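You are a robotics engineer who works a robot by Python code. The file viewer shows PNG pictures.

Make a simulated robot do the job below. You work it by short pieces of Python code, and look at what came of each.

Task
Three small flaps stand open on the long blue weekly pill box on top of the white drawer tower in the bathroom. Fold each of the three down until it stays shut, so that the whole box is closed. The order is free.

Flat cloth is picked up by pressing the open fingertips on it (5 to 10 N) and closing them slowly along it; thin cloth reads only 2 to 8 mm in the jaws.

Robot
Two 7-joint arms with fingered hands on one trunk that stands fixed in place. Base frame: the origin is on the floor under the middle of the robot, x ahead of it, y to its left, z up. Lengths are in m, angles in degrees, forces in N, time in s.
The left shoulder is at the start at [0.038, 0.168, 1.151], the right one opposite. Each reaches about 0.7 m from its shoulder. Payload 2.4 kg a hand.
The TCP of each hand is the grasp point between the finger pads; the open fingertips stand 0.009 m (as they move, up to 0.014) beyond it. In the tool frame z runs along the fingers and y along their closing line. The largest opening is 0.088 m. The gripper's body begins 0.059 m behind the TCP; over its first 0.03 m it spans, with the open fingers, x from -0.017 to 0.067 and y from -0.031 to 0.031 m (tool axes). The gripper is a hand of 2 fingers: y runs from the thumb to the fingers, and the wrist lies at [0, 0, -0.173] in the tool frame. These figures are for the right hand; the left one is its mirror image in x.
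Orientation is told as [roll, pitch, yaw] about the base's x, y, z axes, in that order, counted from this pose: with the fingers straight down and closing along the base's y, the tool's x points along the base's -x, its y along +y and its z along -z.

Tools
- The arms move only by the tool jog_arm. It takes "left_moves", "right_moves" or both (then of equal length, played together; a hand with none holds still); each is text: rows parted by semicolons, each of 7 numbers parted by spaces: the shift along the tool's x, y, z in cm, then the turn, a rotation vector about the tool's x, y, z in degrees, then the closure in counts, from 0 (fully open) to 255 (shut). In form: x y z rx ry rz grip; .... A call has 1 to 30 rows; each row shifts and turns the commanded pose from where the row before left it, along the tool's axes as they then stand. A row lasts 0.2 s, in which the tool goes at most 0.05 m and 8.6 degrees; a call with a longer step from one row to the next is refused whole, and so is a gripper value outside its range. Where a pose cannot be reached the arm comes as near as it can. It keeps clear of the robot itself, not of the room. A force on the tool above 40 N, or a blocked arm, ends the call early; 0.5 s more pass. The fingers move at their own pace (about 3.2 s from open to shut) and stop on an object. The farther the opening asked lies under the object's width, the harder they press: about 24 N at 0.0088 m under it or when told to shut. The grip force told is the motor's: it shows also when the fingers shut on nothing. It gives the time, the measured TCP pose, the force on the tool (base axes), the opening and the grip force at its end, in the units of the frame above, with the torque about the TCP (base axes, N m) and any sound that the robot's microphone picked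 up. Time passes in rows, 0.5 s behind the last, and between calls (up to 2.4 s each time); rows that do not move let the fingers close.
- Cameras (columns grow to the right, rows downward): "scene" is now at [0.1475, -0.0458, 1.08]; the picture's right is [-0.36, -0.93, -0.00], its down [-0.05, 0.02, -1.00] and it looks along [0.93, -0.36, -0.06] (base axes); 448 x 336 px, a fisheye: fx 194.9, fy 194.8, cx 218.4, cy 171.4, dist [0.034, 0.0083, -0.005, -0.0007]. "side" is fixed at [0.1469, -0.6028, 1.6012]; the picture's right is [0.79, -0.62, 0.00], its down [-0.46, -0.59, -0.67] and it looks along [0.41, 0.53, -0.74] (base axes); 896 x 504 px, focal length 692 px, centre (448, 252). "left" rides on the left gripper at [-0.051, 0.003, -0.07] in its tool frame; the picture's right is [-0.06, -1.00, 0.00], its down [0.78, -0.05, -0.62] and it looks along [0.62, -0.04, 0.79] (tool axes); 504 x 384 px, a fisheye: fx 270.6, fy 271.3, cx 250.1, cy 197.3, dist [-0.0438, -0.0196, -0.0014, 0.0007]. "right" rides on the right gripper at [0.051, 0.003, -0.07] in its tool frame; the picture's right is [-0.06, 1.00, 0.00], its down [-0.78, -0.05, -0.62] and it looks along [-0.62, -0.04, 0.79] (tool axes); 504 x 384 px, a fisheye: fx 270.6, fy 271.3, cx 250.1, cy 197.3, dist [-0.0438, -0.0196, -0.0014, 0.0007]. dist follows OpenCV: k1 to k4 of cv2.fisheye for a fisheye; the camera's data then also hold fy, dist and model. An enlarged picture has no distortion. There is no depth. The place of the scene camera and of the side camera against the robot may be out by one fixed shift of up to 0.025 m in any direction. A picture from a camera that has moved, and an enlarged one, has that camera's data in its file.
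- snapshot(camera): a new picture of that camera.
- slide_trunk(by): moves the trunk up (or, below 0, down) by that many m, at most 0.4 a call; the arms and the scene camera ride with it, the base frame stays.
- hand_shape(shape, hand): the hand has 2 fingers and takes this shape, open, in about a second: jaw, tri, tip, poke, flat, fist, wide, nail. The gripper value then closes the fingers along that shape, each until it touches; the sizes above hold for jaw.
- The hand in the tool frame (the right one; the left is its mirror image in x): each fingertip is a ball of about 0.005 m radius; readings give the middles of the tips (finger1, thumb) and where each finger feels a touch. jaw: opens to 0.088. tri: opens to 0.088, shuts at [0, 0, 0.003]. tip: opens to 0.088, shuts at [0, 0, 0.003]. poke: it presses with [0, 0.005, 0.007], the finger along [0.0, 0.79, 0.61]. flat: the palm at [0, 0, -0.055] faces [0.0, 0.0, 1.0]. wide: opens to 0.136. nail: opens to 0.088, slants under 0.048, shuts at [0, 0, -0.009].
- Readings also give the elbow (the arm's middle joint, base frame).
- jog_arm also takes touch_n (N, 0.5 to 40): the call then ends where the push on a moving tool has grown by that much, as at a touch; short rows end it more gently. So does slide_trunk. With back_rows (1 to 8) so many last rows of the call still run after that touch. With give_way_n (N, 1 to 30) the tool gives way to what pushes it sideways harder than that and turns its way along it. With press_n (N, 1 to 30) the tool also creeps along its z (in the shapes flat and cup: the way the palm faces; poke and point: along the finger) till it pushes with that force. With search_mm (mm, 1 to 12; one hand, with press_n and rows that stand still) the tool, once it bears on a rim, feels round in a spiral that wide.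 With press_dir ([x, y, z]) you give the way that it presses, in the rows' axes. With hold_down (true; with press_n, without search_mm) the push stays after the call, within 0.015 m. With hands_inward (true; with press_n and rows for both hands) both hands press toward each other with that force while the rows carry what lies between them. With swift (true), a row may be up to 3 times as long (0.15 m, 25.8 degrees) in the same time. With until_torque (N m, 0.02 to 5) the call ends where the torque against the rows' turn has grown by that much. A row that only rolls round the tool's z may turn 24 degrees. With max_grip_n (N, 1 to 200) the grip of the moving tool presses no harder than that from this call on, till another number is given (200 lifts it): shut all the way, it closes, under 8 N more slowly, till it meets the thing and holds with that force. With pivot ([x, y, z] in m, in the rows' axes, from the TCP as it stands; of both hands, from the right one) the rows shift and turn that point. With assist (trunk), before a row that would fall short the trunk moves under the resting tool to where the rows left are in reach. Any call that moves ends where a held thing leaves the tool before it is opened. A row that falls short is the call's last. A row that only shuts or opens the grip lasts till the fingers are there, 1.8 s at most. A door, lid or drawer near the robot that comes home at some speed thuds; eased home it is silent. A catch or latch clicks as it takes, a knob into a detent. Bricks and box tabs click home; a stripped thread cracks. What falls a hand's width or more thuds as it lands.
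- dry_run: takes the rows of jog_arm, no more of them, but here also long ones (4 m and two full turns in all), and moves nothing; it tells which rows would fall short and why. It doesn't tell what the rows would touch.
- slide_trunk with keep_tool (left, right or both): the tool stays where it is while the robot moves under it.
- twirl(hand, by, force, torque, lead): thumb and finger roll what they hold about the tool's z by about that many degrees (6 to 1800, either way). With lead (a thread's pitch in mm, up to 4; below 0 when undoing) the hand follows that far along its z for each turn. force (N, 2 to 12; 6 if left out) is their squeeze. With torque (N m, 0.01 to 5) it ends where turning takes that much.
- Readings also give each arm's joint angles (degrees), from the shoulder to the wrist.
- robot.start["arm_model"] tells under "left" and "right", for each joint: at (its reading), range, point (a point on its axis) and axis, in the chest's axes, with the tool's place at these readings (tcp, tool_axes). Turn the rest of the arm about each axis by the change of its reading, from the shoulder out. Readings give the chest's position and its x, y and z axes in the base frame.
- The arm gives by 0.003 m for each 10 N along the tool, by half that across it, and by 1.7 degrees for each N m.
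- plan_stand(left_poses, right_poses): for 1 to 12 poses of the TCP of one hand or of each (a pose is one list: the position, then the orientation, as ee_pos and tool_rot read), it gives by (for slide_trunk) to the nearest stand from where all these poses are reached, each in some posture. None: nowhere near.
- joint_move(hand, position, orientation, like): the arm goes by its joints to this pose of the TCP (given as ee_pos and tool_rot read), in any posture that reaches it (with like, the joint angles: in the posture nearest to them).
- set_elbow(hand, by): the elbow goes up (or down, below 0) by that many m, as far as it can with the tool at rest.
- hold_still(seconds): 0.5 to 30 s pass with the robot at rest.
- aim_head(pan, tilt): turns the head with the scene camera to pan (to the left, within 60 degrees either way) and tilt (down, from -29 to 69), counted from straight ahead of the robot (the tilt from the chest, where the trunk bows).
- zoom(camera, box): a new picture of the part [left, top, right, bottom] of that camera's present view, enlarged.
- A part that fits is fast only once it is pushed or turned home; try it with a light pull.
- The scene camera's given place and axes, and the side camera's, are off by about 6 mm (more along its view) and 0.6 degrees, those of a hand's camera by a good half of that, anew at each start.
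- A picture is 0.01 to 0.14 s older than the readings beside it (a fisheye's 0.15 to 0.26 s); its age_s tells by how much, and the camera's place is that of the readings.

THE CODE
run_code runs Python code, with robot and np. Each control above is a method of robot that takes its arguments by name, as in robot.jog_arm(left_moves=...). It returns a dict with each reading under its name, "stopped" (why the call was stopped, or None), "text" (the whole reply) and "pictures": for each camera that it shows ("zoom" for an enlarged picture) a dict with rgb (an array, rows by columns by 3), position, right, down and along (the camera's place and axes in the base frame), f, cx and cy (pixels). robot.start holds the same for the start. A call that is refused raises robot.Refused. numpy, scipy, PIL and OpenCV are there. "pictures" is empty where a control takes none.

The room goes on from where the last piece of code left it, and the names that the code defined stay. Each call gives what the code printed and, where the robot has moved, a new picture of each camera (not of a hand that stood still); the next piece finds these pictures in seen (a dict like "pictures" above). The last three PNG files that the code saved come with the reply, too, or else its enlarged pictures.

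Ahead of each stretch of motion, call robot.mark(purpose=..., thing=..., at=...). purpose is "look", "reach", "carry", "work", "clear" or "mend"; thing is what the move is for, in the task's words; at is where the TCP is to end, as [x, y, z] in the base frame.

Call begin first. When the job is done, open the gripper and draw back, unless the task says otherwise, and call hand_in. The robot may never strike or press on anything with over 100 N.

Request:
begin()

```text
The code runs in /workdir/runs/start0.
time_s: 0.0
left_ee_pos: [0.3572, -0.0267, 1.1632]
left_tool_rot: [0.2, 0.2, 0.1]
left_wrist_force: [-0.8, 0.1, 0.1]
left_moment: [-0.04, 0.01, 0.0]
left_width: 0.0879
left_grip_force: 0.2
left_shape: jaw
left_fingertips: [[-0.0008, 0.0493, 0.003], [0.0002, -0.0496, 0.0032]]
left_joint angles: [107.8, 10.7, -67.2, 87.5, -76.5, 115.2, -7.4]
left_elbow: [0.2994, 0.1936, 1.2259]
right_ee_pos: [0.2872, -0.3687, 1.1247]
right_tool_rot: [0.0, 0.0, 0.1]
right_wrist_force: [-0.1, -0.7, 0.6]
right_moment: [0.03, 0.01, -0.02]
right_width: 0.0882
right_grip_force: 0.1
right_shape: jaw
right_fingertips: [[-0.0005, 0.0492, 0.0036], [-0.0005, -0.0488, 0.0023]]
right_joint angles: [16.4, 107.2, 6.5, 108.4, 112.3, -102.0, -70.2]
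right_elbow: [0.0475, -0.4241, 1.2385]
trunk travel left (down, up): [-0.381, 0.469]
chest position: [0.0223, -0.0021, 1.1518]
chest axes: [[0.9972, 0.0005, -0.0747], [-0.0004, 1.0, 0.0016], [0.0747, -0.0016, 0.9972]]
head pan, tilt: [-21.2, 3.0]
at 0 s; pictures: scene, right, left, side
```

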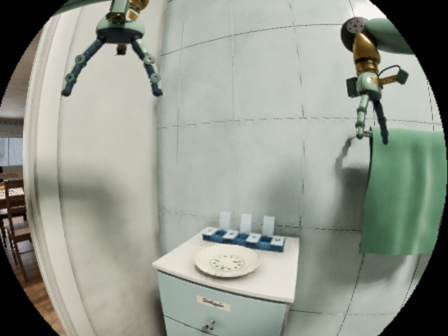

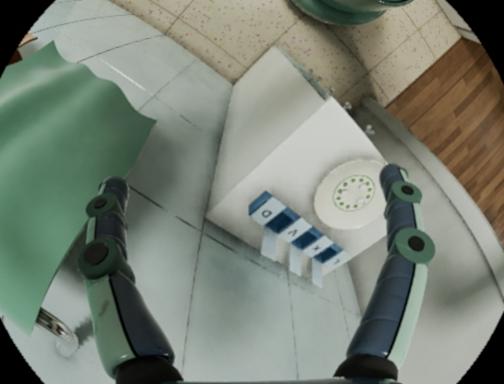

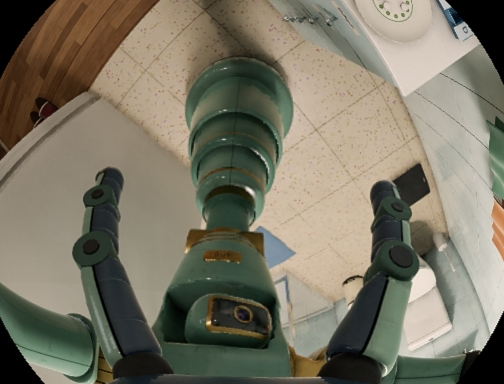

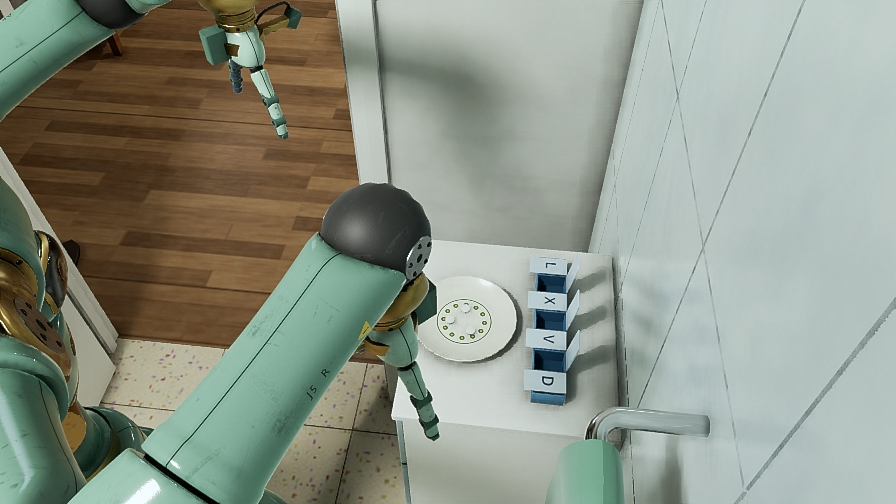

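```python
from PIL import Image
import cv2, json
print(robot.start.keys())
for k,p in robot.start['pictures'].items():
    print(k,{a:(b if a!='rgb' else b.shape) for a,b in p.items()})
print(json.dumps(robot.start['arm_model']))
z1=robot.zoom(camera='side',box=[480,240,640,420])['pictures']['zoom']
z2=robot.zoom(camera='scene',box=[190,195,300,275])['pictures']['zoom']
z3=robot.zoom(camera='right',box=[230,170,370,300])['pictures']['zoom']
for i,z in enumerate([z1,z2,z3]):
    print({a:(b if a!='rgb' else b.shape) for a,b in z.items()})
    Image.fromarray(z['rgb']).save(f'z{i+1}.png')
```

```text
dict_keys(['stopped', 'text', 'time_s', 'left_ee_pos', 'left_tool_rot', 'left_wrist_force', 'left_moment', 'left_width', 'left_grip_force', 'left_shape', 'left_fingertips', 'left_joint angles', 'left_elbow', 'right_ee_pos', 'right_tool_rot', 'right_wrist_force', 'right_moment', 'right_width', 'right_grip_force', 'right_shape', 'right_fingertips', 'right_joint angles', 'right_elbow', 'trunk travel left (down, up)', 'chest position', 'chest axes', 'head pan, tilt', 'pictures', 'arm_model'])
scene {'position': array([ 0.1475, -0.0458,  1.08  ]), 'right': array([-3.616e-01, -9.323e-01, -4.000e-04]), 'down': array([-0.0522,  0.0207, -0.9984]), 'along': array([ 0.9309, -0.361 , -0.0561]), 'f': 194.9, 'cx': 218.4, 'cy': 171.4, 'fy': 194.8, 'dist': array([ 0.034 ,  0.0083, -0.005 , -0.0007]), 'model': 'fisheye', 'age_s': 0.213, 'rgb': (336, 448, 3)}
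right {'position': array([ 0.2346, -0.3666,  1.194 ]), 'right': array([ 6.020e-02,  9.982e-01, -7.000e-04]), 'down': array([ 0.7838, -0.0469,  0.6192]), 'along': array([ 0.6181, -0.0379, -0.7852]), 'f': 270.6, 'cx': 250.1, 'cy': 197.3, 'fy': 271.3, 'dist': array([-0.0438, -0.0196, -0.0014,  0.0007]), 'model': 'fisheye', 'age_s': 0.23, 'rgb': (384, 504, 3)}
left {'position': array([ 0.4092, -0.0235,  1.2325]), 'right': array([ 0.0638, -0.998 , -0.    ]), 'down': array([-0.7842, -0.0502,  0.6184]), 'along': array([-0.6172, -0.0394, -0.7859]), 'f': 270.6, 'cx': 250.1, 'cy': 197.3, 'fy': 271.3, 'dist': array([-0.0438, -0.0196, -0.0014,  0.0007]), 'model': 'fisheye', 'age_s': 0.246, 'rgb': (384, 504, 3)}
side {'position': array([ 0.1469, -0.6028,  1.6012]), 'right': array([ 0.7879, -0.6158,  0.    ]), 'down': array([-0.4582, -0.5862, -0.6681]), 'along': array([ 0.4115,  0.5264, -0.744 ]), 'f': 692.4, 'cx': 448.0, 'cy': 252.0, 'age_s': 0.032, 'rgb': (504, 896, 3)}
{"left": {"at": [107.76, 10.65, -67.25, 87.47, -76.5, 115.18, -7.36], "range": [[-66.0, 170.0], [-23.0, 147.0], [-147.0, 147.0], [2.0, 144.0], [-164.0, 164.0], [-115.0, 115.0], [-172.0, 172.0]], "point": [[0.0166, 0.1056, 0.0], [0.0166, 0.1697, -0.0001], [0.0924, 0.1847, 0.0245], [0.2706, 0.1949, 0.0933], [0.3029, 0.1294, 0.1358], [0.3172, -0.0227, 0.2096], [0.3215, -0.0228, 0.1548]], "axis": [[-0.0001, -1.0, 0.0016], [-0.3079, 0.0016, 0.9514], [-0.9351, -0.1852, -0.3023], [0.3519, -0.3815, -0.8548], [-0.0842, 0.8965, -0.4349], [0.9886, 0.1297, 0.0759], [-0.0768, 0.0018, 0.997]], "slides": [false, false, false, false, false, false, false], "tcp": [0.3305, -0.023, 0.037], "tool_axes": [[-0.997, -0.0017, -0.0768], [-0.0015, 1.0, -0.0019], [0.0768, -0.0018, -0.997]]}, "right": {"at": [16.36, 107.16, 6.47, 108.36, 112.31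, -101.98, -70.24], "range": [[-66.0, 170.0], [-23.0, 147.0], [-147.0, 147.0], [2.0, 144.0], [-164.0, 164.0], [-115.0, 115.0], [-172.0, 172.0]], "point": [[0.0165, -0.1019, 0.0004], [0.0165, -0.166, 0.0005], [0.0097, -0.2434, 0.0235], [0.0191, -0.4233, 0.088], [0.0969, -0.4213, 0.1208], [0.2499, -0.3648, 0.1678], [0.2541, -0.365, 0.1129]], "axis": [[-0.0001, -1.0, 0.0016], [-0.9586, -0.0003, -0.2846], [-0.0841, -0.955, 0.2844], [-0.3781, 0.2946, 0.8776], [0.9015, 0.3329, 0.2766], [0.3384, -0.9406, 0.0291], [0.0768, -0.0032, -0.997]], "slides": [false, false, false, false, false, false, false], "tcp": [0.2632, -0.3653, -0.0048], "tool_axes": [[-0.997, -0.0016, -0.0768], [-0.0013, 1.0, -0.0033], [0.0768, -0.0032, -0.997]]}}
{'position': array([ 0.1469, -0.6028,  1.6012]), 'right': array([ 0.7879, -0.6158,  0.    ]), 'down': array([-0.4582, -0.5862, -0.6681]), 'along': array([ 0.4115,  0.5264, -0.744 ]), 'f': 1938.6, 'cx': 134.4, 'cy': 33.6, 'age_s': 0.032, 'rgb': (504, 896, 3)}
{'position': array([ 0.1475, -0.0458,  1.08  ]), 'right': array([-3.616e-01, -9.323e-01, -4.000e-04]), 'down': array([-0.0522,  0.0207, -0.9984]), 'along': array([ 0.9309, -0.361 , -0.0561]), 'f': 692.9, 'cx': 110.8, 'cy': -32.7, 'age_s': 0.213, 'rgb': (448, 448, 3)}
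{'position': array([ 0.2346, -0.3666,  1.194 ]), 'right': array([ 6.020e-02,  9.982e-01, -7.000e-04]), 'down': array([ 0.7838, -0.0469,  0.6192]), 'along': array([ 0.6181, -0.0379, -0.7852]), 'f': 852.4, 'cx': 66.8, 'cy': 111.6, 'age_s': 0.23, 'rgb': (504, 504, 3)}
at 0 s; pictures: z1.png, z2.png, z3.png
```

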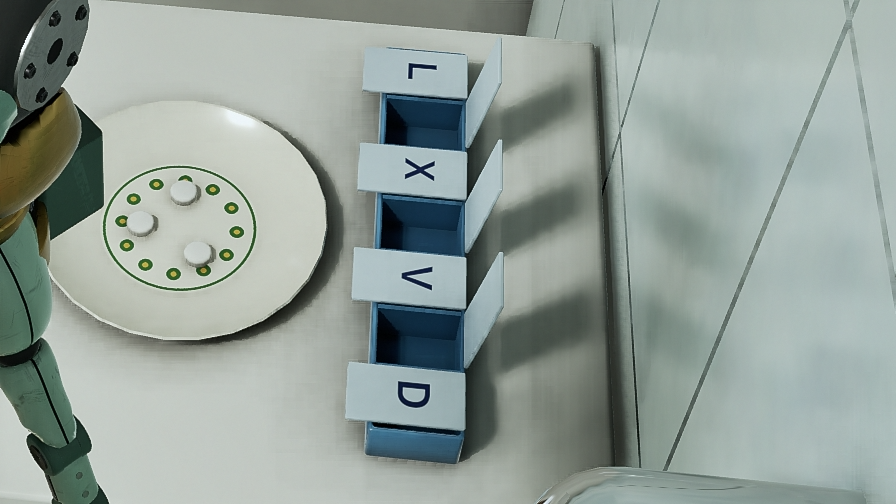

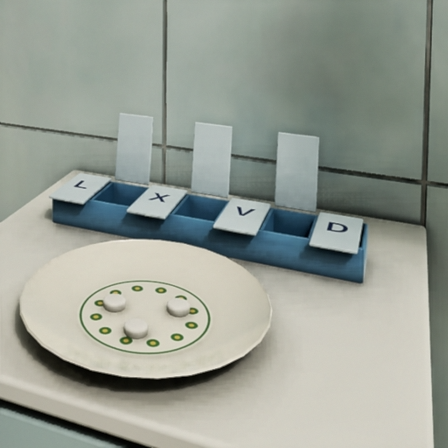

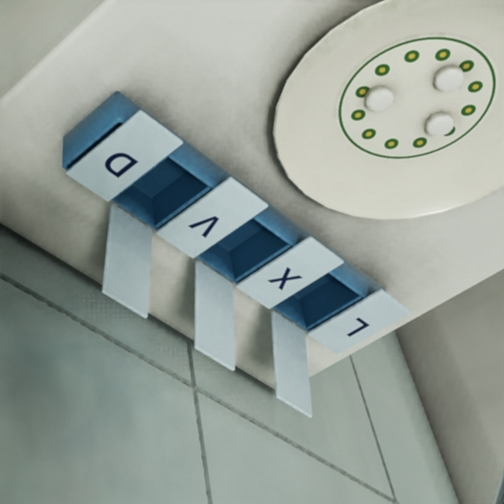

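```python
z1=robot.zoom(camera='side',box=[505,250,605,410])['pictures']['zoom']
z2=robot.zoom(camera='scene',box=[200,195,290,265])['pictures']['zoom']
z3=robot.zoom(camera='right',box=[243,185,355,292])['pictures']['zoom']
for i,z in enumerate([z1,z2,z3]):
    print({a:(b if a!='rgb' else b.shape) for a,b in z.items()})
    im=Image.fromarray(z['rgb'])
    if i==0: im=im.crop((300,0,640,504))
    im.resize((im.width*2,im.height*2),Image.LANCZOS).save(f'z{i+1}.png')
```

```text
{'position': array([ 0.1469, -0.6028,  1.6012]), 'right': array([ 0.7879, -0.6158,  0.    ]), 'down': array([-0.4582, -0.5862, -0.6681]), 'along': array([ 0.4115,  0.5264, -0.744 ]), 'f': 2180.9, 'cx': 110.9, 'cy': 6.3, 'age_s': 0.032, 'rgb': (504, 896, 3)}
{'position': array([ 0.1475, -0.0458,  1.08  ]), 'right': array([-3.616e-01, -9.323e-01, -4.000e-04]), 'down': array([-0.0522,  0.0207, -0.9984]), 'along': array([ 0.9309, -0.361 , -0.0561]), 'f': 870.9, 'cx': 88.2, 'cy': -64.4, 'age_s': 0.213, 'rgb': (448, 448, 3)}
{'position': array([ 0.2346, -0.3666,  1.194 ]), 'right': array([ 6.020e-02,  9.982e-01, -7.000e-04]), 'down': array([ 0.7838, -0.0469,  0.6192]), 'along': array([ 0.6181, -0.0379, -0.7852]), 'f': 1090.7, 'cx': 29.9, 'cy': 64.7, 'age_s': 0.23, 'rgb': (504, 504, 3)}
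at 0 s; pictures: z1.png, z2.png, z3.png
```

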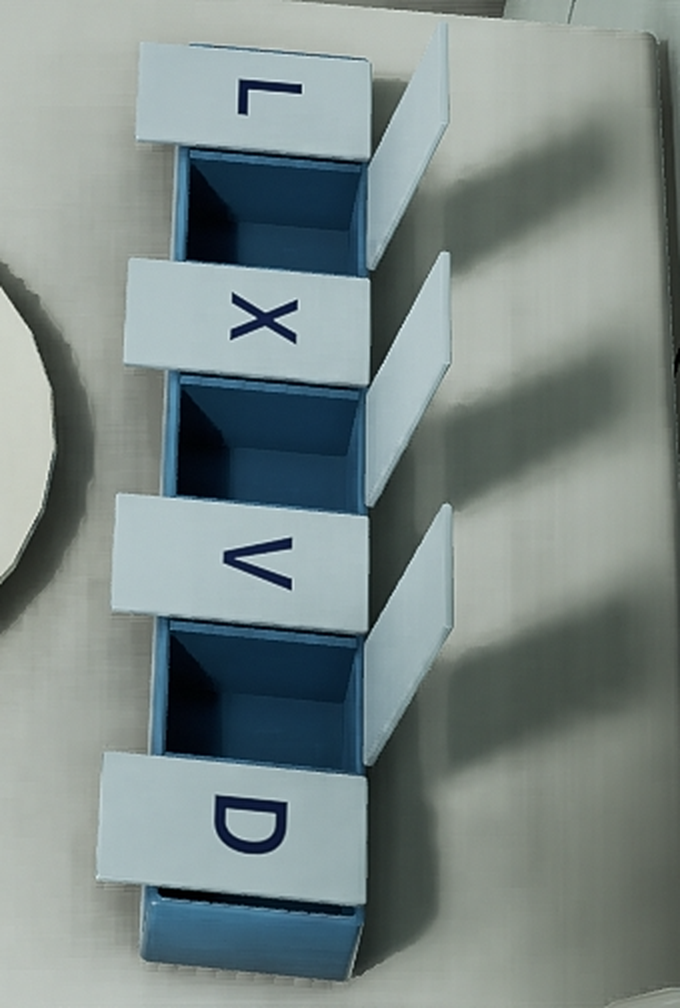

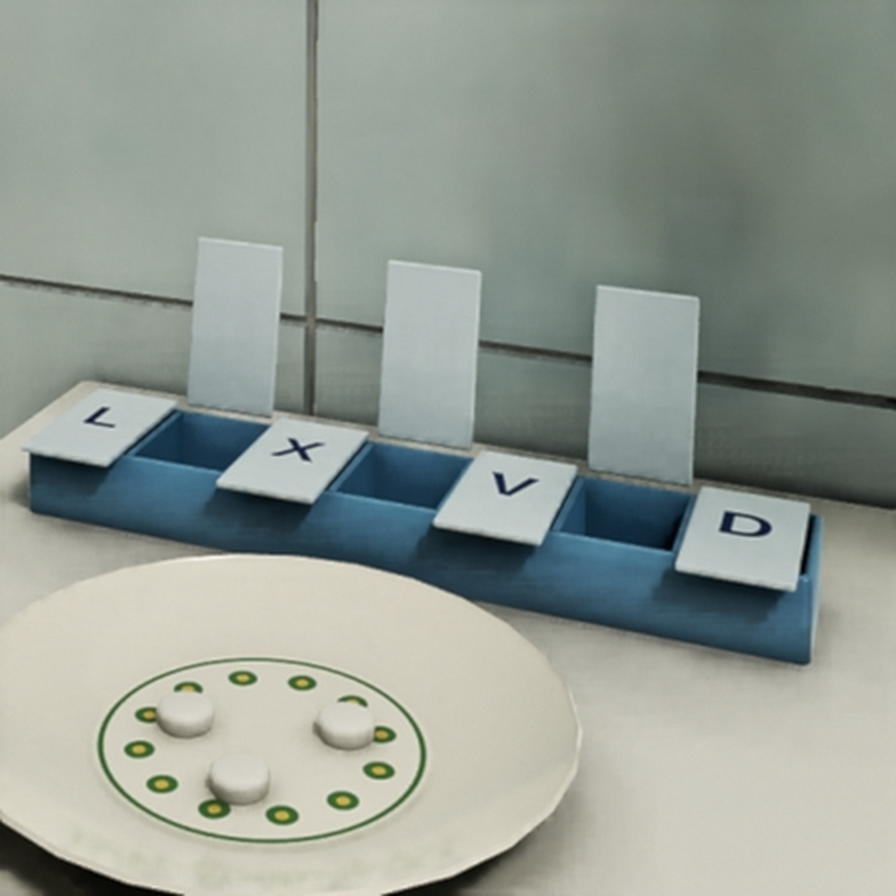

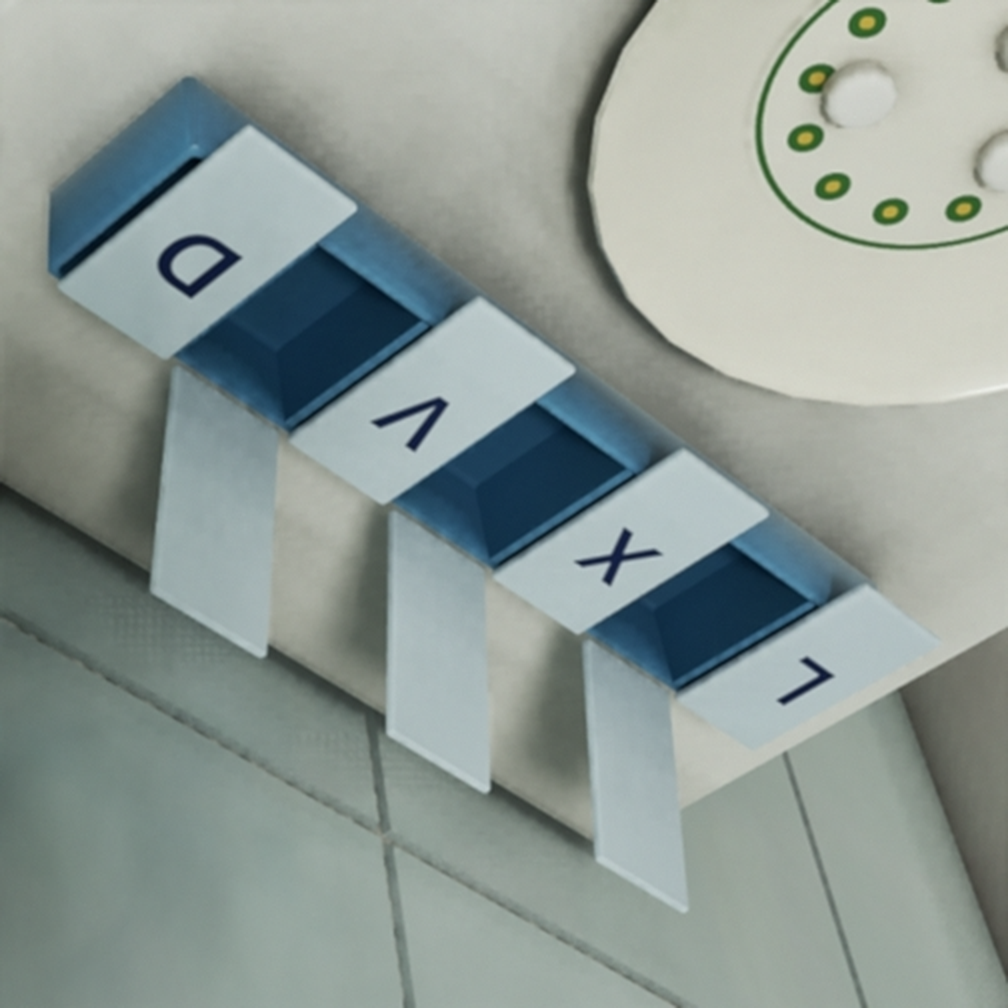

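```python
np.set_printoptions(precision=4,suppress=True,linewidth=160)
obs={'side':{'LtL':(139,42),'LtR':(136,139),'LhL':(371,62),'LhR':(370,161),'XtL':(129,258),'XtR':(124,363),'XhL':(369,279),'XhR':(369,385),'VtL':(117,494),'VtR':(111,611),'VhL':(368,517),'VhR':(368,632),'DtL':(104,752),'DtR':(97,879),'DhL':(366,776),'DhR':(365,905),'MtL':(445,24),'MtR':(447,122),'MhR':(372,268),'JtL':(447,252),'JtR':(449,362),'JhR':(370,505),'StL':(449,505),'StR':(451,626),'ShR':(368,765)},
'scene':{'LtL':(23,449),'LtR':(106,464),'LhL':(95,391),'LhR':(178,401),'XtL':(217,484),'XtR':(313,501),'XhL':(275,420),'XhR':(369,431),'VtL':(434,524),'VtR':(541,543),'VhL':(478,451),'VhR':(577,464),'DtL':(676,568),'DtR':(796,588),'DhL':(700,487),'DhR':(810,502),'MtL':(199,238),'MtR':(283,246),'MhL':(188,403),'MhR':(272,415),'JtL':(388,261),'JtR':(481,270),'JhL':(379,434),'JhR':(471,447),'StL':(597,286),'StR':(700,296),'ShL':(588,468),'ShR':(692,483)},
'right':{'DtR':(249,125),'DtL':(357,208),'DhR':(59,287),'DhL':(165,359),'VtR':(479,297),'VtL':(575,369),'VhR':(290,438),'VhL':(384,504),'XtR':(683,449),'XtL':(768,514),'XhR':(495,575),'XhL':(580,634),'LtR':(864,585),'LtL':(940,642),'LhR':(677,696),'LhL':(753,749),'ShR':(175,367),'ShL':(279,433),'StR':(151,592),'StL':(265,657),'JhR':(392,512),'JhL':(485,570),'JtR':(388,735),'JtL':(490,793),'MhR':(585,642),'MhL':(670,692),'MtR':(597,858),'MtL':(688,911)}}
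cams={'side':z1,'scene':z2,'right':z3}
off={'side':300,'scene':0,'right':0}
px={c:{k:(v[0]/2+off[c],v[1]/2) for k,v in o.items()} for c,o in obs.items()}
def ray(c,uv):
    d=c['along']+c['right']*(uv[0]-c['cx'])/c['f']+c['down']*(uv[1]-c['cy'])/c['f']
    return np.array(c['position']),d/np.linalg.norm(d)
def proj(c,P):
    d=np.array(P)-c['position']
    x,y,z=d@c['right'],d@c['down'],d@c['along']
    if c.get('model')=='fisheye':
        r=np.hypot(x,y);th=np.arctan2(r,z);k=c['dist']
        td=th*(1+k[0]*th**2+k[1]*th**4+k[2]*th**6+k[3]*th**8)
        return np.array([c['cx']+c['f']*td*x/r,c['cy']+c['fy']*td*y/r])
    return np.array([c['cx']+c['f']*x/z,c['cy']+c['f']*y/z])
def tri(rs):
    A=np.zeros((3,3));b=np.zeros(3)
    for o,d in rs:
        M=np.eye(3)-np.outer(d,d);A+=M;b+=M@o
    P=np.linalg.solve(A,b)
    return P,[np.linalg.norm(np.cross(P-o,d)) for o,d in rs]
for k in px['right']:
    rs=[ray(cams[c],px[c][k]) for c in cams if k in px[c]]
    P,e=tri(rs)
    P2,e2=tri([ray(cams[c],px[c][k]) for c in ('scene','right')])
    s=''
    if k in px['side']:
        P3,e3=tri([ray(cams[c],px[c][k]) for c in ('side','right')]); s=(P3,round(e3[0],4))
    print(k,P,np.array(e),'|',P2,round(e2[0],4),s)
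```

```text
DtR [ 0.4762 -0.3354  0.8874] [0.0109 0.0043 0.0122] | [ 0.4888 -0.3462  0.8745] 0.0014 (array([ 0.4528, -0.3453,  0.9275]), np.float64(0.0075))
DtL [ 0.4967 -0.3156  0.8868] [0.0111 0.0042 0.0122] | [ 0.5103 -0.3257  0.874 ] 0.001 (array([ 0.4722, -0.327 ,  0.926 ]), np.float64(0.0078))
DhR [ 0.5105 -0.3707  0.8899] [0.0108 0.0051 0.013 ] | [ 0.5267 -0.3839  0.8755] 0.0015 (array([ 0.487 , -0.3774,  0.9258]), np.float64(0.0075))
DhL [ 0.5311 -0.351   0.8889] [0.0112 0.005  0.0134] | [ 0.5488 -0.3636  0.8743] 0.0014 (array([ 0.506 , -0.3593,  0.925 ]), np.float64(0.0081))
VtR [ 0.5204 -0.2921  0.8865] [0.0107 0.0038 0.012 ] | [ 0.5348 -0.3009  0.8743] 0.001 (array([ 0.4959, -0.3046,  0.9228]), np.float64(0.0081))
VtL [ 0.5405 -0.2721  0.8864] [0.0109 0.0037 0.012 ] | [ 0.5558 -0.2802  0.8743] 0.0008 (array([ 0.5161, -0.2855,  0.9207]), np.float64(0.0085))
VhR [ 0.5548 -0.3274  0.889 ] [0.0107 0.0043 0.0127] | [ 0.5723 -0.3381  0.8757] 0.0017 (array([ 0.5305, -0.3367,  0.9214]), np.float64(0.0083))
VhL [ 0.5753 -0.3077  0.8882] [0.0109 0.0044 0.013 ] | [ 0.5947 -0.3177  0.8746] 0.0013 (array([ 0.5492, -0.3185,  0.9212]), np.float64(0.0085))
XtR [ 0.5644 -0.2485  0.8864] [0.0107 0.0034 0.0119] | [ 0.5806 -0.2555  0.8747] 0.0009 (array([ 0.5404, -0.2624,  0.9179]), np.float64(0.0088))
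XtL [ 0.5844 -0.2286  0.8864] [0.0108 0.0034 0.012 ] | [ 0.6019 -0.2349  0.8746] 0.0006 (array([ 0.5601, -0.2434,  0.9168]), np.float64(0.009))
XhR [ 0.5985 -0.2841  0.8886] [0.0105 0.0039 0.0124] | [ 0.6177 -0.2927  0.876 ] 0.0012 (array([ 0.5737, -0.2954,  0.9183]), np.float64(0.0086))
XhL [ 0.6199 -0.2637  0.8872] [0.0107 0.0041 0.013 ] | [ 0.6416 -0.2716  0.8741] 0.0011 (array([ 0.5928, -0.2769,  0.918 ]), np.float64(0.0088))
LtR [ 0.6087 -0.2047  0.886 ] [0.0105 0.0032 0.012 ] | [ 0.6275 -0.2099  0.8744] 0.0008 (array([ 0.5845, -0.2201,  0.9143]), np.float64(0.0091))
LtL [ 0.6276 -0.1853  0.8866] [0.0108 0.0034 0.012 ] | [ 0.6473 -0.1898  0.8749] 0.0004 (array([ 0.6038, -0.201 ,  0.9138]), np.float64(0.0094))
LhR [ 0.6423 -0.2407  0.888 ] [0.0103 0.0037 0.0124] | [ 0.664  -0.2473  0.8757] 0.0012 (array([ 0.6168, -0.254 ,  0.9155]), np.float64(0.0088))
LhL [ 0.6634 -0.2205  0.887 ] [0.0107 0.0039 0.0128] | [ 0.687  -0.2264  0.8743] 0.0009 (array([ 0.6366, -0.2351,  0.915 ]), np.float64(0.0091))
ShR [ 0.5328 -0.3495  0.8895] [0.011  0.0049 0.013 ] | [ 0.55   -0.3617  0.8753] 0.0014 (array([ 0.5083, -0.3577,  0.9246]), np.float64(0.008))
ShL [ 0.5707 -0.3405  0.8751] [0.0013 0.0013] | [ 0.5707 -0.3405  0.8751] 0.0013 
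StR [ 0.5386 -0.3561  0.9394] [0.0108 0.0051 0.0129] | [ 0.557  -0.3686  0.9274] 0.0011 (array([ 0.5163, -0.363 ,  0.9675]), np.float64(0.0082))
StL [ 0.5588 -0.3362  0.9385] [0.0105 0.0048 0.0126] | [ 0.5777 -0.3474  0.927 ] 0.0009 (array([ 0.536 , -0.3442,  0.9655]), np.float64(0.0081))
JhR [ 0.577  -0.3062  0.8889] [0.0109 0.0043 0.0129] | [ 0.5962 -0.3161  0.8755] 0.0012 (array([ 0.5514, -0.3169,  0.9213]), np.float64(0.0085))
JhL [ 0.616  -0.2951  0.8756] [0.0009 0.0009] | [ 0.616  -0.2951  0.8756] 0.0009 
JtR [ 0.5828 -0.3128  0.9388] [0.0107 0.0046 0.0128] | [ 0.6031 -0.323   0.9275] 0.001 (array([ 0.5594, -0.3222,  0.9649]), np.float64(0.0085))
JtL [ 0.6028 -0.2927  0.9381] [0.0103 0.0044 0.0124] | [ 0.6235 -0.3016  0.9274] 0.0006 (array([ 0.5793, -0.3029,  0.9631]), np.float64(0.0083))
MhR [ 0.6211 -0.2629  0.8886] [0.0108 0.0041 0.0128] | [ 0.6423 -0.2708  0.8757] 0.0009 (array([ 0.5949, -0.2756,  0.9185]), np.float64(0.0089))
MhL [ 0.6613 -0.2495  0.876 ] [0.0008 0.0008] | [ 0.6613 -0.2495  0.876 ] 0.0008 
MtR [ 0.6266 -0.2694  0.9383] [0.0105 0.0041 0.0126] | [ 0.6484 -0.2773  0.9277] 0.0012 (array([ 0.6032, -0.2805,  0.9617]), np.float64(0.009))
MtL [ 0.6462 -0.2495  0.9378] [0.01   0.004  0.0122] | [ 0.6687 -0.2561  0.9277] 0.0006 (array([ 0.6224, -0.2614,  0.9608]), np.float64(0.0084))
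at 0 s; pictures: none, as the robot has not moved
```

```python
from scipy.spatial.transform import Rotation as Rot
R0=np.diag([-1.,1,-1])
def rotm(rpy): return Rot.from_euler('xyz',rpy,degrees=True).as_matrix()@R0
def rpy(R): return Rot.from_matrix(R@R0.T).as_euler('xyz',degrees=True)
def tips(r,h):
    R=rotm(r[h+'_tool_rot']);p=np.array(r[h+'_ee_pos'])
    return [p+R@np.array(t) for t in r[h+'_fingertips']]
S=robot.start
for h in('left','right'):
    for t in tips(S,h):
        print(h,t,[ (c,proj(S['pictures'][c],t)) for c in ('side','scene',h)])
za=robot.zoom(camera='side',box=[200,60,350,150])['pictures']['zoom']
zb=robot.zoom(camera='side',box=[350,370,500,454])['pictures']['zoom']
zc=robot.zoom(camera='left',box=[350,0,490,110])['pictures']['zoom']
def mark_im(z,pts,name,s=1):
    im=cv2.resize(z['rgb'],None,fx=s,fy=s,interpolation=cv2.INTER_CUBIC).copy()
    for P in pts:
        u=proj(z,P)*s
        if abs(u).max()<5000: cv2.drawMarker(im,(int(round(u[0])),int(round(u[1]))),(255,0,0),cv2.MARKER_CROSS,10,1)
    Image.fromarray(im).save(name)
allt=tips(S,'left')+tips(S,'right')
mark_im(za,allt,'a.png');mark_im(zb,allt,'b.png');mark_im(zc,[],'c.png',2)
```

```text
left [0.3579 0.0226 1.1604] [('side', array([244.3082,  94.9312])), ('scene', array([86.8622, 87.0002])), ('left', array([112.0755, 178.507 ]))]
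left [ 0.3571 -0.0763  1.1598] [('side', array([289.2848, 141.8781])), ('scene', array([175.7035,  89.2099])), ('left', array([382.52  , 193.4966]))]
right [ 0.2876 -0.3195  1.1211] [('side', array([369.9671, 362.7008])), ('scene', array([362.7099, 133.3013])), ('right', array([388.1973, 181.3323]))]
right [ 0.2878 -0.4175  1.1224] [('side', array([443.799 , 450.5007])), ('scene', array([386.2883, 138.8658])), ('right', array([121.2817, 196.5911]))]
at 0 s; pictures: a.png, b.png, c.png
```

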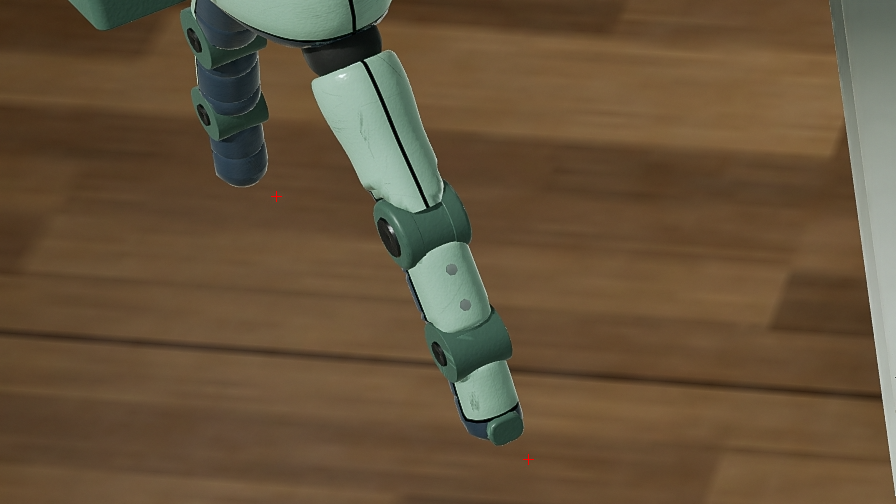

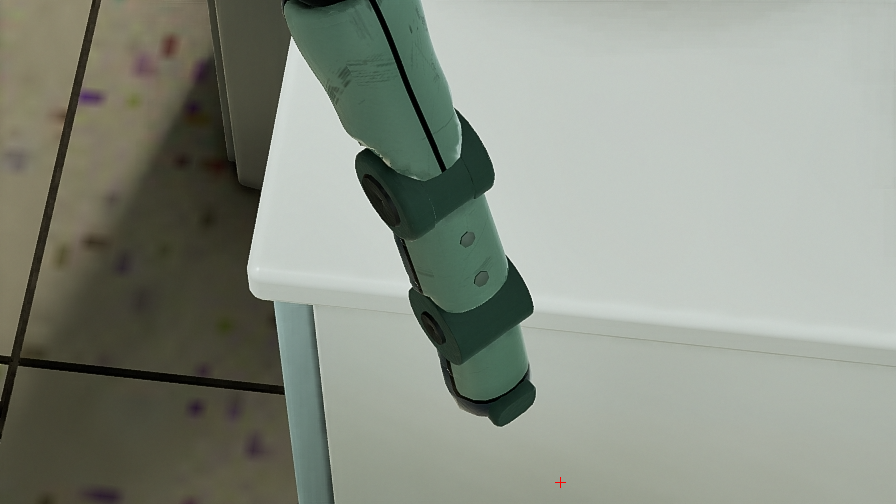

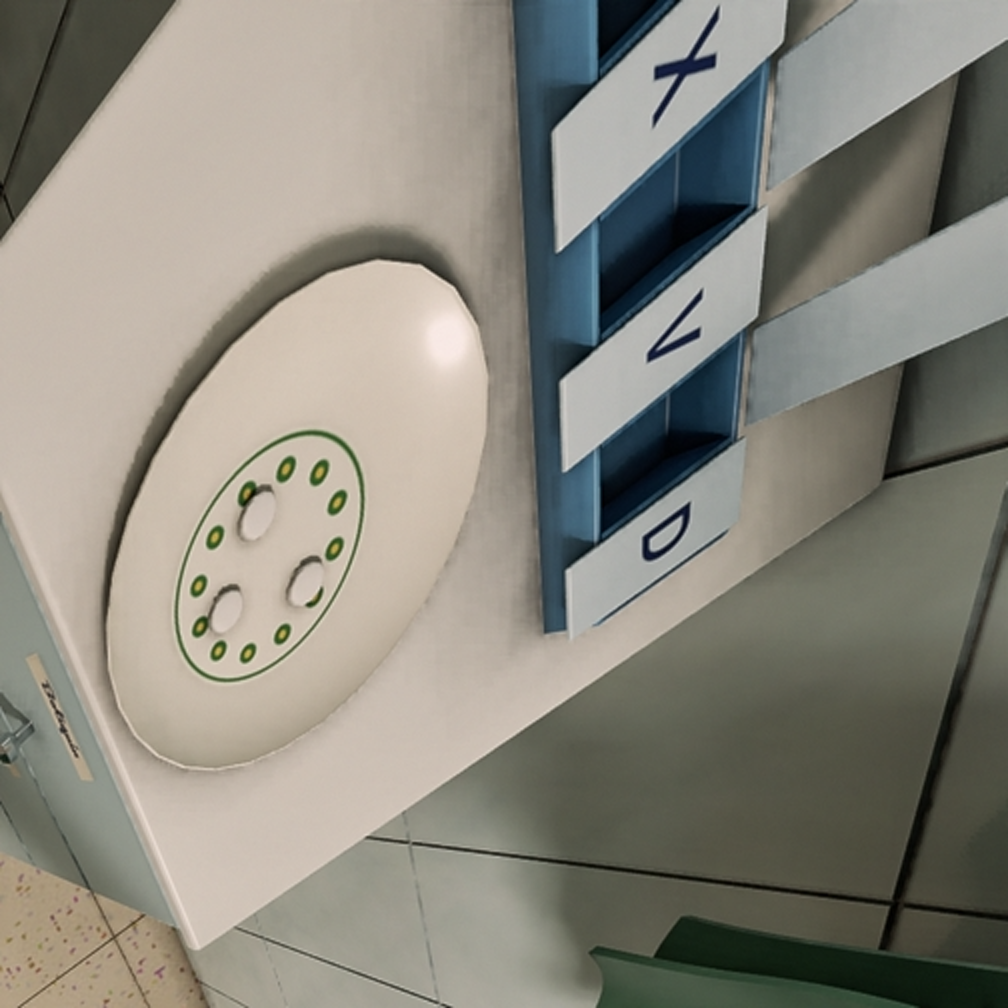

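```python
zd=robot.zoom(camera='scene',box=[130,60,190,120])['pictures']['zoom']
ze=robot.zoom(camera='scene',box=[45,60,105,120])['pictures']['zoom']
zf=robot.zoom(camera='scene',box=[345,105,400,160])['pictures']['zoom']
mark_im(zd,allt,'a.png',2);mark_im(ze,allt,'b.png',2);mark_im(zf,allt,'c.png',2)
for z in (zd,ze,zf): print({a:(b if a!='rgb' else b.shape) for a,b in z.items()})
```

```text
{'position': array([ 0.1475, -0.0458,  1.08  ]), 'right': array([-0.3616, -0.9323, -0.0004]), 'down': array([-0.0522,  0.0207, -0.9984]), 'along': array([ 0.9309, -0.361 , -0.0561]), 'f': 1089.9, 'cx': 600.5, 'cy': 743.5, 'age_s': 0.213, 'rgb': (448, 448, 3)}
{'position': array([ 0.1475, -0.0458,  1.08  ]), 'right': array([-0.3616, -0.9323, -0.0004]), 'down': array([-0.0522,  0.0207, -0.9984]), 'along': array([ 0.9309, -0.361 , -0.0561]), 'f': 636.9, 'cx': 870.6, 'cy': 599.7, 'age_s': 0.213, 'rgb': (448, 448, 3)}
{'position': array([ 0.1475, -0.0458,  1.08  ]), 'right': array([-0.3616, -0.9323, -0.0004]), 'down': array([-0.0522,  0.0207, -0.9984]), 'along': array([ 0.9309, -0.361 , -0.0561]), 'f': 753.1, 'cx': -561.6, 'cy': 433.6, 'age_s': 0.213, 'rgb': (448, 448, 3)}
at 0 s; pictures: a.png, b.png, c.png
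```

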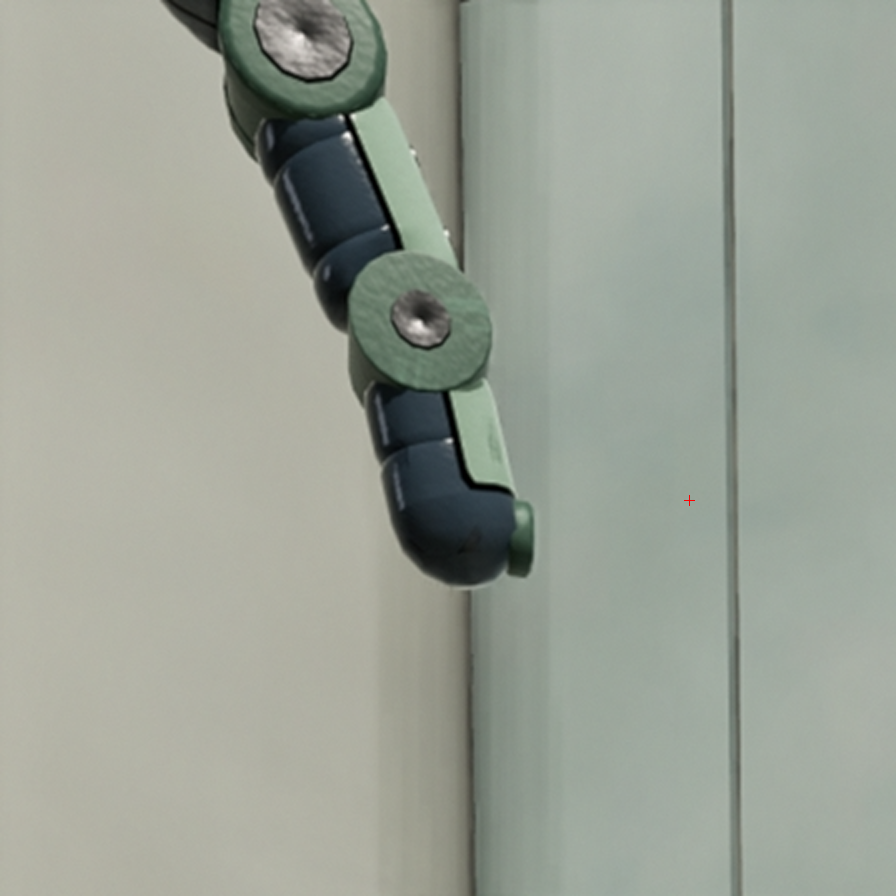

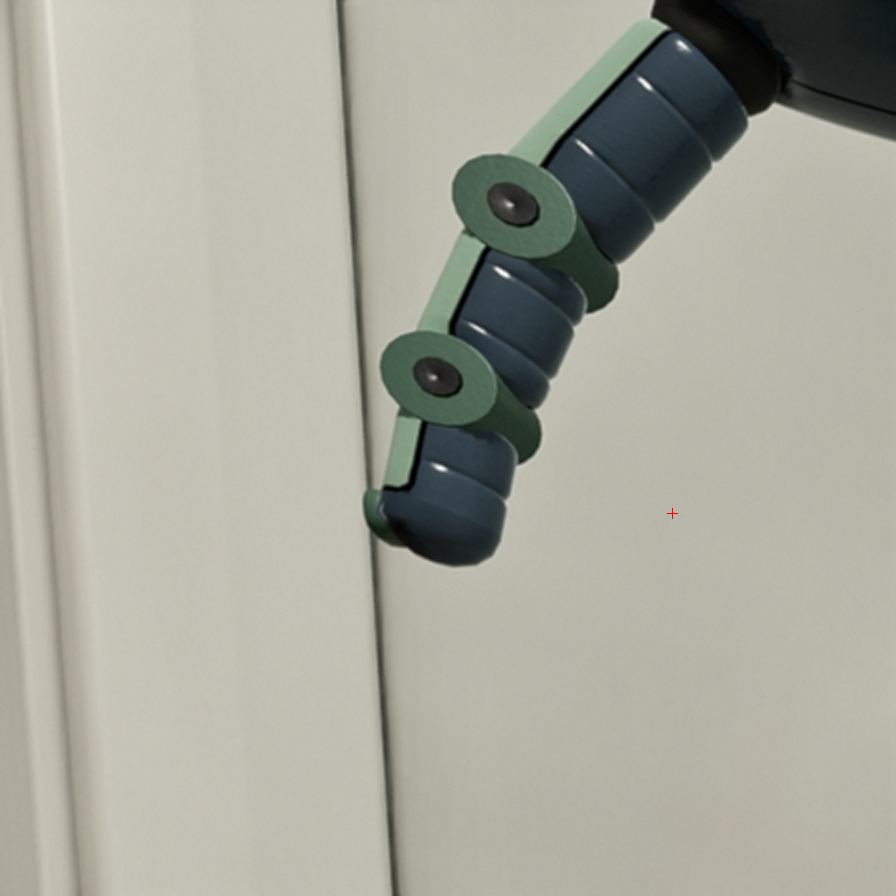

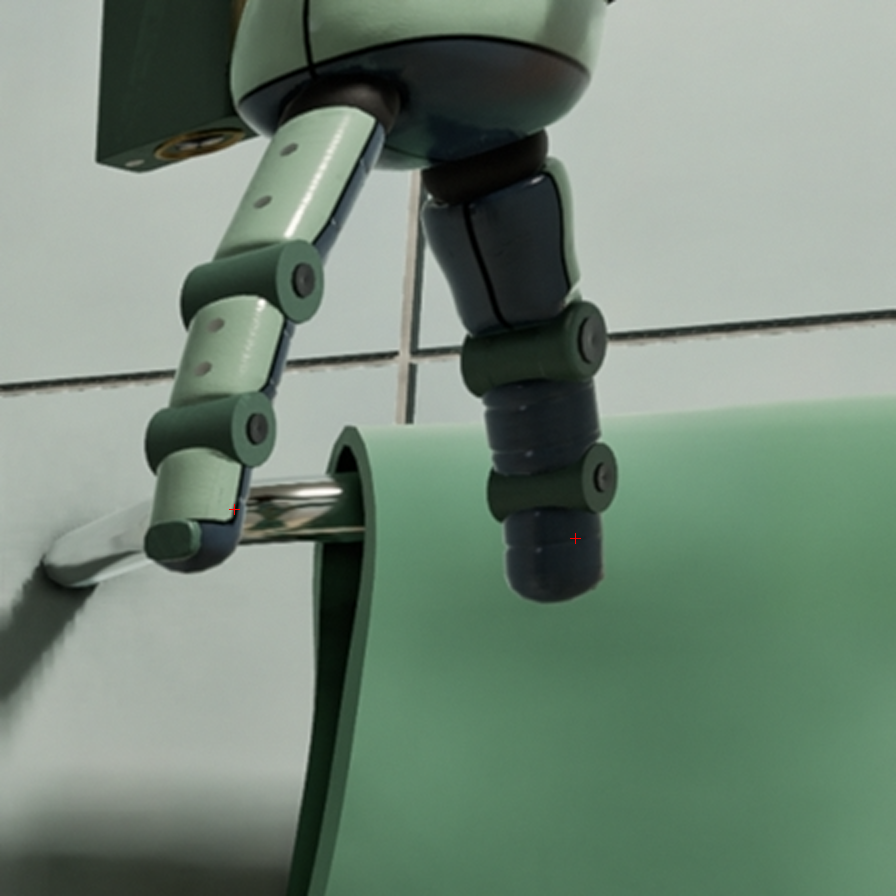

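```python
from scipy.optimize import least_squares
obsL={'XtL':(553,132),'XtR':(558,252),'XhR':(785,45),'VtL':(560,380),'VtR':(564,472),'VhL':(767,207),'VhR':(760,313),'DtL':(566,568),'DtR':(570,638),'DhL':(745,438),'DhR':(739,520),'JhR':(768,190),'JhL':(778,65),'ShL':(753,332),'ShR':(747,425)}
px['left']={k:(v[0]/2,v[1]/2) for k,v in obsL.items()}
cams['left']=zc
names=['side','scene','right','left']
def corr(c,dp,dr):
    Rm=Rot.from_rotvec(dr).as_matrix();n=dict(c)
    n['position']=c['position']+dp
    for k in('right','down','along'): n[k]=Rm@c[k]
    return n
tipobs=[('scene',zd,allt[1],(463/2,528/2)),('scene',ze,allt[0],(445/2,515/2)),('scene',zf,allt[2],(195/2,537/2)),('scene',zf,allt[3],(554/2,570/2)),('side',za,allt[0],(241,165)),('side',za,allt[1],(491,414)),('side',zb,allt[3],(492,388))]
order='LMXJVSD'
def boxpt(b,k):
    O=b[:3];yaw,pitch,w,Ln,ang=b[3:8]
    u=np.array([np.cos(yaw),np.sin(yaw),0]) # toward L
    f=np.array([-np.sin(yaw),np.cos(yaw),0]) # toward front
    i=order.index(k[0])
    P=O+u*((3-i)*pitch+(w/2 if k[2]=='L' else -w/2))
    if k[1]=='t':
        a=ang if k[0] in 'MJS' else 0
        P=P+Ln*(np.cos(a)*f+np.sin(a)*np.array([0,0,1]))
    return P
def unpack(x):
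    sh=x[8:11];d={}
    for i,n in enumerate(names):
        q=x[11+6*i:17+6*i]
        d[n]=(q[:3]+(sh if i<2 else 0),q[3:])
    return d
def res(x):
    d=unpack(x);r=[]
    for n in names:
        c=corr(cams[n],*d[n])
        for k,uv in px[n].items():
            r+=list((proj(c,boxpt(x,k))-uv)/2.0)
    for n,z,P,uv in tipobs:
        c=corr(z,*d[n]);o,dd=ray(c,uv)
        r+=list(np.cross(P-o,dd)/0.001)
    r+=list(x[8:11]/0.015)
    for i,n in enumerate(names):
        q=x[11+6*i:17+6*i];s=1 if i<2 else .55
        r+=list(q[:3]/(0.004*s))+list(q[3:]/np.radians(0.4*s))
    return np.array(r)
x0=np.r_[0.59,-0.29,0.88,np.radians(45),0.031,0.028,0.05,np.radians(100),np.zeros(27)]
sol=least_squares(res,x0,x_scale=0.01)
x=sol.x;cov=np.linalg.inv(sol.jac.T@sol.jac)
print(x[:8],np.degrees(x[[3,7]]),np.sqrt(np.diag(cov))[:8],sol.cost)
print(x[8:11]);CC=unpack(x)
for n in names: print(n,CC[n][0],np.degrees(CC[n][1]))
for n in names:
    c=corr(cams[n],*CC[n]);print(n,np.std([proj(c,boxpt(x,k))-uv for k,uv in px[n].items()]))
```

```text
[ 0.5783 -0.307   0.8962  0.7872  0.0299  0.0271  0.0495  1.7537] [ 45.1018 100.4803] [0.0016 0.001  0.0015 0.0025 0.0001 0.0002 0.0003 0.007 ] 22.577352760102297
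[ 0.0033 -0.0172  0.0071]
side [ 0.001  -0.0159  0.007 ] [-0.2094  0.5189 -0.1561]
scene [ 0.006  -0.0196  0.0077] [ 0.03    0.2416 -0.1426]
right [ 0.002   0.0022 -0.0009] [0.0156 0.222  0.2156]
left [-0.0004  0.0008  0.0003] [ 0.1078 -0.0063 -0.0752]
side 0.5709896231139199
scene 0.8256801893411017
right 0.8365505629435781
left 1.0835443602480737
at 0 s; pictures: none, as the robot has not moved
```

```python
B=x[:8].copy()
def frame(B):
    return B[:3].copy(),np.array([np.cos(B[3]),np.sin(B[3]),0]),np.array([-np.sin(B[3]),np.cos(B[3]),0])
O,U,F=frame(B);Z=np.array([0,0,1.])
def loc(P): d=np.array(P)-O;return np.array([d@U,d@F,d[2]])
def glob(u,f,z): return O+u*U+f*F+z*Z
C={n:corr(cams[n],*CC[n]) for n in names}
def T(**k):
    rs=[]
    for n,v in k.items():
        rs.append(ray(C[n],(v[0]/2+(300 if n=='side' else 0),v[1]/2)))
    P,e=tri(rs);return loc(P),np.array(e)
print('box bottom front D',T(side=(141,960),scene=(809,663),right=(188,76)))
print('box top front D',T(side=(146,897),scene=(810,578),right=(194,147)))
print('box top back D',T(side=(364,915),scene=(822,517),right=(50,270)))
print('box bottom back D',T(side=(351,981),right=(52,194)))
print('table back L corner',T(side=(657,35),scene=(84,381)))
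# full pictures
def rayf(c,uv):
    if c.get('model')!='fisheye': return ray(c,uv)
    a=(uv[0]-c['cx'])/c['f'];b=(uv[1]-c['cy'])/c['fy'];td=np.hypot(a,b);th=td;k=c['dist']
    for _ in range(30): th=td/(1+k[0]*th**2+k[1]*th**4+k[2]*th**6+k[3]*th**8)
    d=c['along']*np.cos(th)+np.sin(th)*(c['right']*a+c['down']*b)/td
    return c['position'],d/np.linalg.norm(d)
CF={n:corr(S['pictures'][n],*CC[n]) for n in names}
def TF(**k):
    P,e=tri([rayf(CF[n],v) for n,v in k.items()]);return loc(P),np.array(e),P
print('table back D corner',TF(scene=(299,238),right=(206,215),left=(478,45)))
print('table front D corner',TF(scene=(293,299),right=(333,97),side=(392,415)))
print('rail wall end',TF(scene=(352,138),right=(68,343),side=(708,426)))
print('towel top corner',TF(scene=(372,127),side=(590,440)))
print('towel bottom corner',TF(scene=(360,252),right=(157,121)))
im=S['pictures']['side']['rgb'].copy()
for k in px['right']:
    u=proj(CF['side'],boxpt(B,k));cv2.circle(im,(int(u[0]),int(u[1])),1,(255,0,0))
Image.fromarray(im).resize((1792,1008)).save('a.png')
Image.fromarray(S['pictures']['scene']['rgb']).resize((1344,1008),Image.LANCZOS).save('b.png')
zz=robot.zoom(camera='scene',box=[325,5,425,150])['pictures']['zoom']
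mark_im(zz,[],'c.png',2)
for h in ('left','right'): print(h,loc(S[h+'_ee_pos']),loc(S[h+'_elbow']))
print(loc([0.038,0.168,1.151]),loc([0.038,-0.168,1.151]))
```

```text
box bottom front D (array([-0.1061,  0.0392, -0.0231]), array([0.0001, 0.0002, 0.0002]))
box top front D (array([-0.1058,  0.0398, -0.0017]), array([0.0007, 0.0002, 0.0008]))
box top back D (array([-0.1054,  0.0004, -0.0023]), array([0.0013, 0.0009, 0.0005]))
box bottom back D (array([-0.1045, -0.0004, -0.0261]), array([0.0002, 0.0002]))
table back L corner (array([ 0.1408, -0.0665, -0.0247]), array([0.0003, 0.0003]))
table back D corner (array([-0.1451, -0.0417, -0.0204]), array([0.0062, 0.0127, 0.0163]), array([ 0.5055, -0.4391,  0.8758]))
table front D corner (array([-0.1407,  0.2012, -0.0267]), array([0.0003, 0.0017, 0.0015]), array([ 0.3365, -0.2646,  0.8695]))
rail wall end (array([-0.27  , -0.0695,  0.2508]), array([0.0049, 0.0046, 0.0038]), array([ 0.437 , -0.5473,  1.1469]))
towel top corner (array([-0.2994,  0.0164,  0.2701]), array([0.002, 0.002]), array([ 0.3554, -0.5075,  1.1663]))
towel bottom corner (array([-0.2905,  0.0328, -0.0131]), array([0.0007, 0.0007]), array([ 0.35  , -0.4896,  0.8831]))
left [0.0424 0.3545 0.267 ] [0.1577 0.5509 0.3297]
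right [-0.2492  0.1627  0.2285] [-0.4577  0.2933  0.3423]
[-0.0449  0.718   0.2548] [-0.283   0.4808  0.2548]
at 0 s; pictures: a.png, b.png, c.png
```

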